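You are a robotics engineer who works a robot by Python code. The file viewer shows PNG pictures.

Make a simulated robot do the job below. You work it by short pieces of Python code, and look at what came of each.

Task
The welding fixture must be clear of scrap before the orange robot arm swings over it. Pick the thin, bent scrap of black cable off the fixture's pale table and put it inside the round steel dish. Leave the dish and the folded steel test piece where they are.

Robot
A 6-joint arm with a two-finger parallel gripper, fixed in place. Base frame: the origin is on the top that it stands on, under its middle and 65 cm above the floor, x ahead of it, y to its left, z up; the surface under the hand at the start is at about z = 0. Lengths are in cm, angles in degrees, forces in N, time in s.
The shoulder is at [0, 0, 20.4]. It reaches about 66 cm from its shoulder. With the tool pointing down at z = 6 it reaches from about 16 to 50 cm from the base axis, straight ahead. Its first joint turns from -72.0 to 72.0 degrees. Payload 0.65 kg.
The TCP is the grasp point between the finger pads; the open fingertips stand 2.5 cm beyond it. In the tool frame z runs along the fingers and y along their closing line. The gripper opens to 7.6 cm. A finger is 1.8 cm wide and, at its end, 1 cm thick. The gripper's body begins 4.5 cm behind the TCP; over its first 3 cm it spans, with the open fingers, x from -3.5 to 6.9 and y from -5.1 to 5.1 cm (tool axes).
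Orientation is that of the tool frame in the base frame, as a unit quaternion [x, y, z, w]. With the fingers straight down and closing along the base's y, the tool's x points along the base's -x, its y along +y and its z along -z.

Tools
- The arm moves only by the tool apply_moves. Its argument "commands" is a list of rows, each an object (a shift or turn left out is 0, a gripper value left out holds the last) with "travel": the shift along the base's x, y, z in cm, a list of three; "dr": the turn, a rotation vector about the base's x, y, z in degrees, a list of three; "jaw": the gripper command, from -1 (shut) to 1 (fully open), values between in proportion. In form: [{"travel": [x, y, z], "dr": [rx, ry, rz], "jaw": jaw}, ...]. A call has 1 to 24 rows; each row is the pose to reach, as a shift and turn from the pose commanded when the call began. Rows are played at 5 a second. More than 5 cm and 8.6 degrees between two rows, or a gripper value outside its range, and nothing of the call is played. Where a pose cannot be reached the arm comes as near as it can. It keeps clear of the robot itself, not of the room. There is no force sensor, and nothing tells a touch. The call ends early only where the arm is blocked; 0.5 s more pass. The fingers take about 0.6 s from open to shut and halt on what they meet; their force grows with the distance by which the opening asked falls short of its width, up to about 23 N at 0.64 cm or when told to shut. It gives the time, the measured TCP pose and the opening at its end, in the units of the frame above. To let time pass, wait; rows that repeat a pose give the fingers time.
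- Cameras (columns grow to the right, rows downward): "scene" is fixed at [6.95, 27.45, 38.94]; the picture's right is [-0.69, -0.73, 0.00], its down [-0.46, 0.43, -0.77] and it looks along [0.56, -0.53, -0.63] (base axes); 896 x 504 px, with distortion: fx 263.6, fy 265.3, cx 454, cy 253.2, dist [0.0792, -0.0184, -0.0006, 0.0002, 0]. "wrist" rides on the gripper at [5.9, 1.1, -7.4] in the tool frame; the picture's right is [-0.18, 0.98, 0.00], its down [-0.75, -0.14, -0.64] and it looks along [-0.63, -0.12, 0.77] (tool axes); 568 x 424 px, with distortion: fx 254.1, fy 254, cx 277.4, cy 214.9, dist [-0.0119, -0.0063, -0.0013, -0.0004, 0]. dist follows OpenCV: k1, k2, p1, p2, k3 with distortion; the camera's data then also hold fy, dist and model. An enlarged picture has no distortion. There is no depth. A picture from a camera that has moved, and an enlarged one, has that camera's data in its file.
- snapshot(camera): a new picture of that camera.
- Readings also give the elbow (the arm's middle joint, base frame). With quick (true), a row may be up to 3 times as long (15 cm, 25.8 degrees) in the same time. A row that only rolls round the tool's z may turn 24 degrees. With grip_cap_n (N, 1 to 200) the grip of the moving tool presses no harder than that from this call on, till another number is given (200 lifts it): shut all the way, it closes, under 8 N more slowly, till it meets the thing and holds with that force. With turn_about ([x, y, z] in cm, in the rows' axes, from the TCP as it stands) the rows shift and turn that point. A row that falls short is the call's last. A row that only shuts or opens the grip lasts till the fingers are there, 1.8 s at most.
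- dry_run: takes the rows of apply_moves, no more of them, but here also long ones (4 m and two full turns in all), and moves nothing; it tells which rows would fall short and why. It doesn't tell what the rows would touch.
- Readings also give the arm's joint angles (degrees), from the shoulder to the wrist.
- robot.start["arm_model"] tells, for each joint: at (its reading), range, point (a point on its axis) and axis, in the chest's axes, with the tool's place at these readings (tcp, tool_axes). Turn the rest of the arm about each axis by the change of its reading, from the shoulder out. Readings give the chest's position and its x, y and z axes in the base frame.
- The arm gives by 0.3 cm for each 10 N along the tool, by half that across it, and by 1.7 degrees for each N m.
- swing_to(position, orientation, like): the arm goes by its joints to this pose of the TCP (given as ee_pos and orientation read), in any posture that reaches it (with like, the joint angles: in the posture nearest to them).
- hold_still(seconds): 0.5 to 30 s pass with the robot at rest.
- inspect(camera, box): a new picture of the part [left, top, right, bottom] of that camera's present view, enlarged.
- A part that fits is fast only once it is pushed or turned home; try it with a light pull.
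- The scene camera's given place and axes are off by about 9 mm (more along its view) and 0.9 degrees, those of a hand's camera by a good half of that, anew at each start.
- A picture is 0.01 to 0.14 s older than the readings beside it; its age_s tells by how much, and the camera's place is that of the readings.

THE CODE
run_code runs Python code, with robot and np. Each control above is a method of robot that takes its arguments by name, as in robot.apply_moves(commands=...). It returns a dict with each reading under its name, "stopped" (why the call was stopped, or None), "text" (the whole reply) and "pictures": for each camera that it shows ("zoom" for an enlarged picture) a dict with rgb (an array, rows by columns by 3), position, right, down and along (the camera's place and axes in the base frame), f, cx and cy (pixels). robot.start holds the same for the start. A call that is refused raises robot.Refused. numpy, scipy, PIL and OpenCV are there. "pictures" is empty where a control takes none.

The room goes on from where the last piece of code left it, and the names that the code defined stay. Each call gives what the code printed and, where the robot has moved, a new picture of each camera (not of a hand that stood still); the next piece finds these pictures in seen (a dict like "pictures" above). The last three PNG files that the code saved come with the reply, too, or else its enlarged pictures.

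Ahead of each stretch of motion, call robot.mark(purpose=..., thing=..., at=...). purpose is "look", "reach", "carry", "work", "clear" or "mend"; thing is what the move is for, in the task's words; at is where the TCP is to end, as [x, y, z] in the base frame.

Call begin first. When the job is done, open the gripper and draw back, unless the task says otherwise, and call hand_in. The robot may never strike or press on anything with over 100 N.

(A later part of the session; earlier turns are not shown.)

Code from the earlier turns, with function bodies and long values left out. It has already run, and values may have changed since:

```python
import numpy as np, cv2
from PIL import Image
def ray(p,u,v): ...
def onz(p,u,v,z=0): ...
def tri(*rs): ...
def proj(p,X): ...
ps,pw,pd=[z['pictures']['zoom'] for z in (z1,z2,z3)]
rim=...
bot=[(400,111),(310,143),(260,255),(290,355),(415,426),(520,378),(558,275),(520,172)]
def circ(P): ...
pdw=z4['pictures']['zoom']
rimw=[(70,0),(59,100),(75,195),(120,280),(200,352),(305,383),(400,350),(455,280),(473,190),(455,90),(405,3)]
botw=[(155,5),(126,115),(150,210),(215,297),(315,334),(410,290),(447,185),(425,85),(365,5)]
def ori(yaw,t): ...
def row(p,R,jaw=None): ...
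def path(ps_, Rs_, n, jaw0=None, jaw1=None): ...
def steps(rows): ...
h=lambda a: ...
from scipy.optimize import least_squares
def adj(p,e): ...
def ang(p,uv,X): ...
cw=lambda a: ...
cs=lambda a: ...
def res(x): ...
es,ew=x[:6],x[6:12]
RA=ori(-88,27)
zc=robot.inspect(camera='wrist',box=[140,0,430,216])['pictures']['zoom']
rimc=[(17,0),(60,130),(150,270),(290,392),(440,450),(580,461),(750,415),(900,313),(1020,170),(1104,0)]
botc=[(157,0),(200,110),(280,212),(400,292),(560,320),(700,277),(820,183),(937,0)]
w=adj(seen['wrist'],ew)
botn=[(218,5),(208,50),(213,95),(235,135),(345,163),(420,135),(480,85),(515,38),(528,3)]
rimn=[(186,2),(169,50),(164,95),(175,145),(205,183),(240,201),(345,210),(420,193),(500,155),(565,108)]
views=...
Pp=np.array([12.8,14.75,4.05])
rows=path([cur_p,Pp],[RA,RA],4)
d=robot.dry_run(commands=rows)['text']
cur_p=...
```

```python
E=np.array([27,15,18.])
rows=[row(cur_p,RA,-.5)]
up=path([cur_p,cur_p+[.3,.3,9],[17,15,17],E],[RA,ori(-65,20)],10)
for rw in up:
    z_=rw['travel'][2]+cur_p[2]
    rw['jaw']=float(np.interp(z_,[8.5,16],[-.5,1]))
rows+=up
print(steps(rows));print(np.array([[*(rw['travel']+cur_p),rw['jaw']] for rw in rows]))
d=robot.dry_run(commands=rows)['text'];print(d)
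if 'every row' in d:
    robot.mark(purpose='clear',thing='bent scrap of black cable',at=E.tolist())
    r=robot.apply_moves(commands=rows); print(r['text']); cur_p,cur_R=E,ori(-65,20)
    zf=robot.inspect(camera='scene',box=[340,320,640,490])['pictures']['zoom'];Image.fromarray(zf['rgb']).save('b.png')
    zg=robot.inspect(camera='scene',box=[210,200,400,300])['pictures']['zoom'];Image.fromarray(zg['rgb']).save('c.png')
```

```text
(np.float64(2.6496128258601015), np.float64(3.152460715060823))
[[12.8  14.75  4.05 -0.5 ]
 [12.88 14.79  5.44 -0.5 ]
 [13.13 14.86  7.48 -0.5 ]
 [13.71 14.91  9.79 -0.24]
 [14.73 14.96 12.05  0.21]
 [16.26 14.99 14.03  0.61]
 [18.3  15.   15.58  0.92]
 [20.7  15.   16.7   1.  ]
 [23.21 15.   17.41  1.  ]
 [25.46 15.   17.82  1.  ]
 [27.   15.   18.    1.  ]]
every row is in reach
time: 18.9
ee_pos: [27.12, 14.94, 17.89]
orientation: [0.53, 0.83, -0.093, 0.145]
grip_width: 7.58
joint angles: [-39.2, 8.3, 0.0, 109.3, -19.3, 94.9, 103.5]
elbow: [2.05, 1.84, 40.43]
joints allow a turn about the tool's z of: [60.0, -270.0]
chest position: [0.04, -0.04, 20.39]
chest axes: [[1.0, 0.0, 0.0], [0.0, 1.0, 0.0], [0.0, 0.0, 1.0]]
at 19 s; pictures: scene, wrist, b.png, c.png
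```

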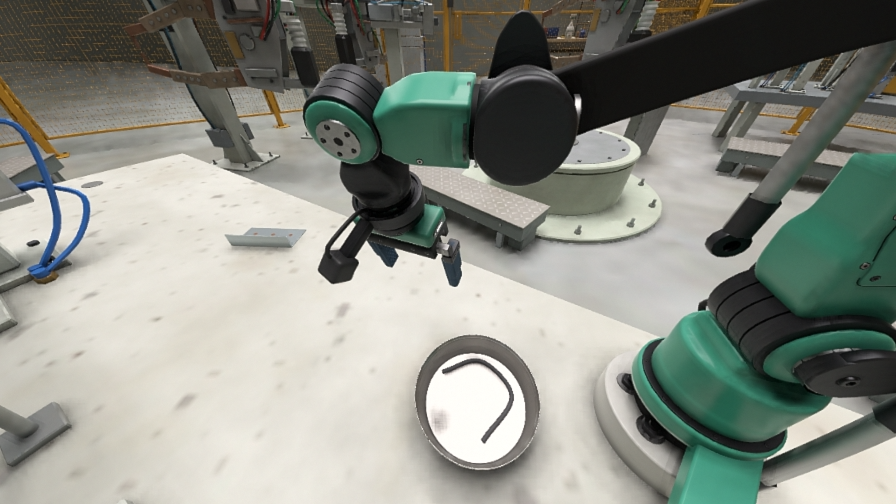

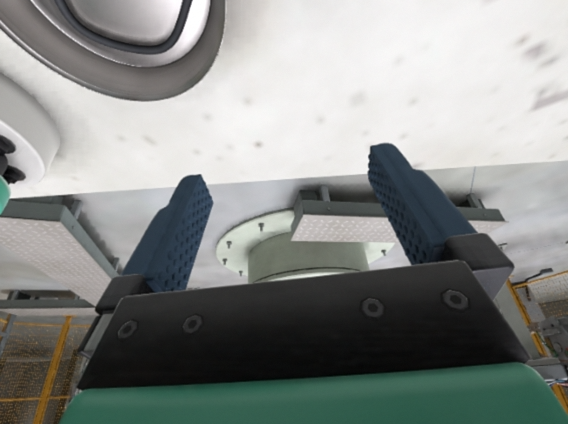

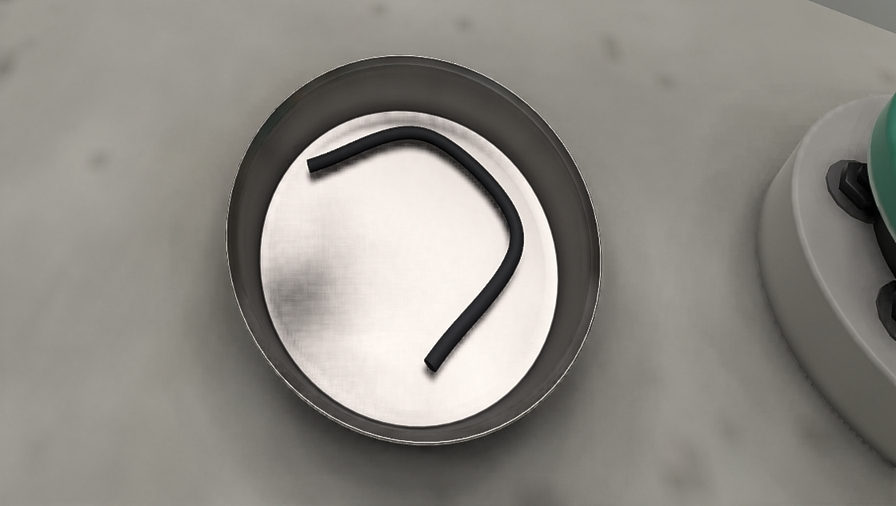

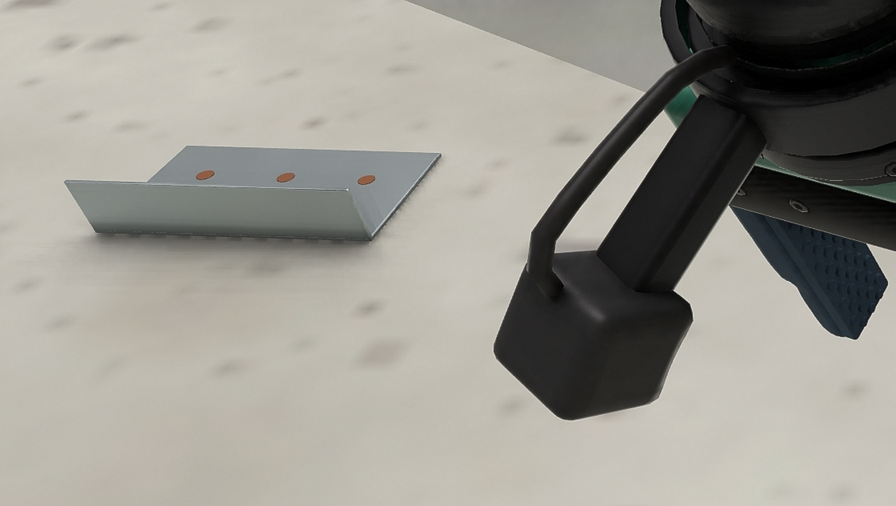

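Request:
hand_in()

```text
Handed in.
```

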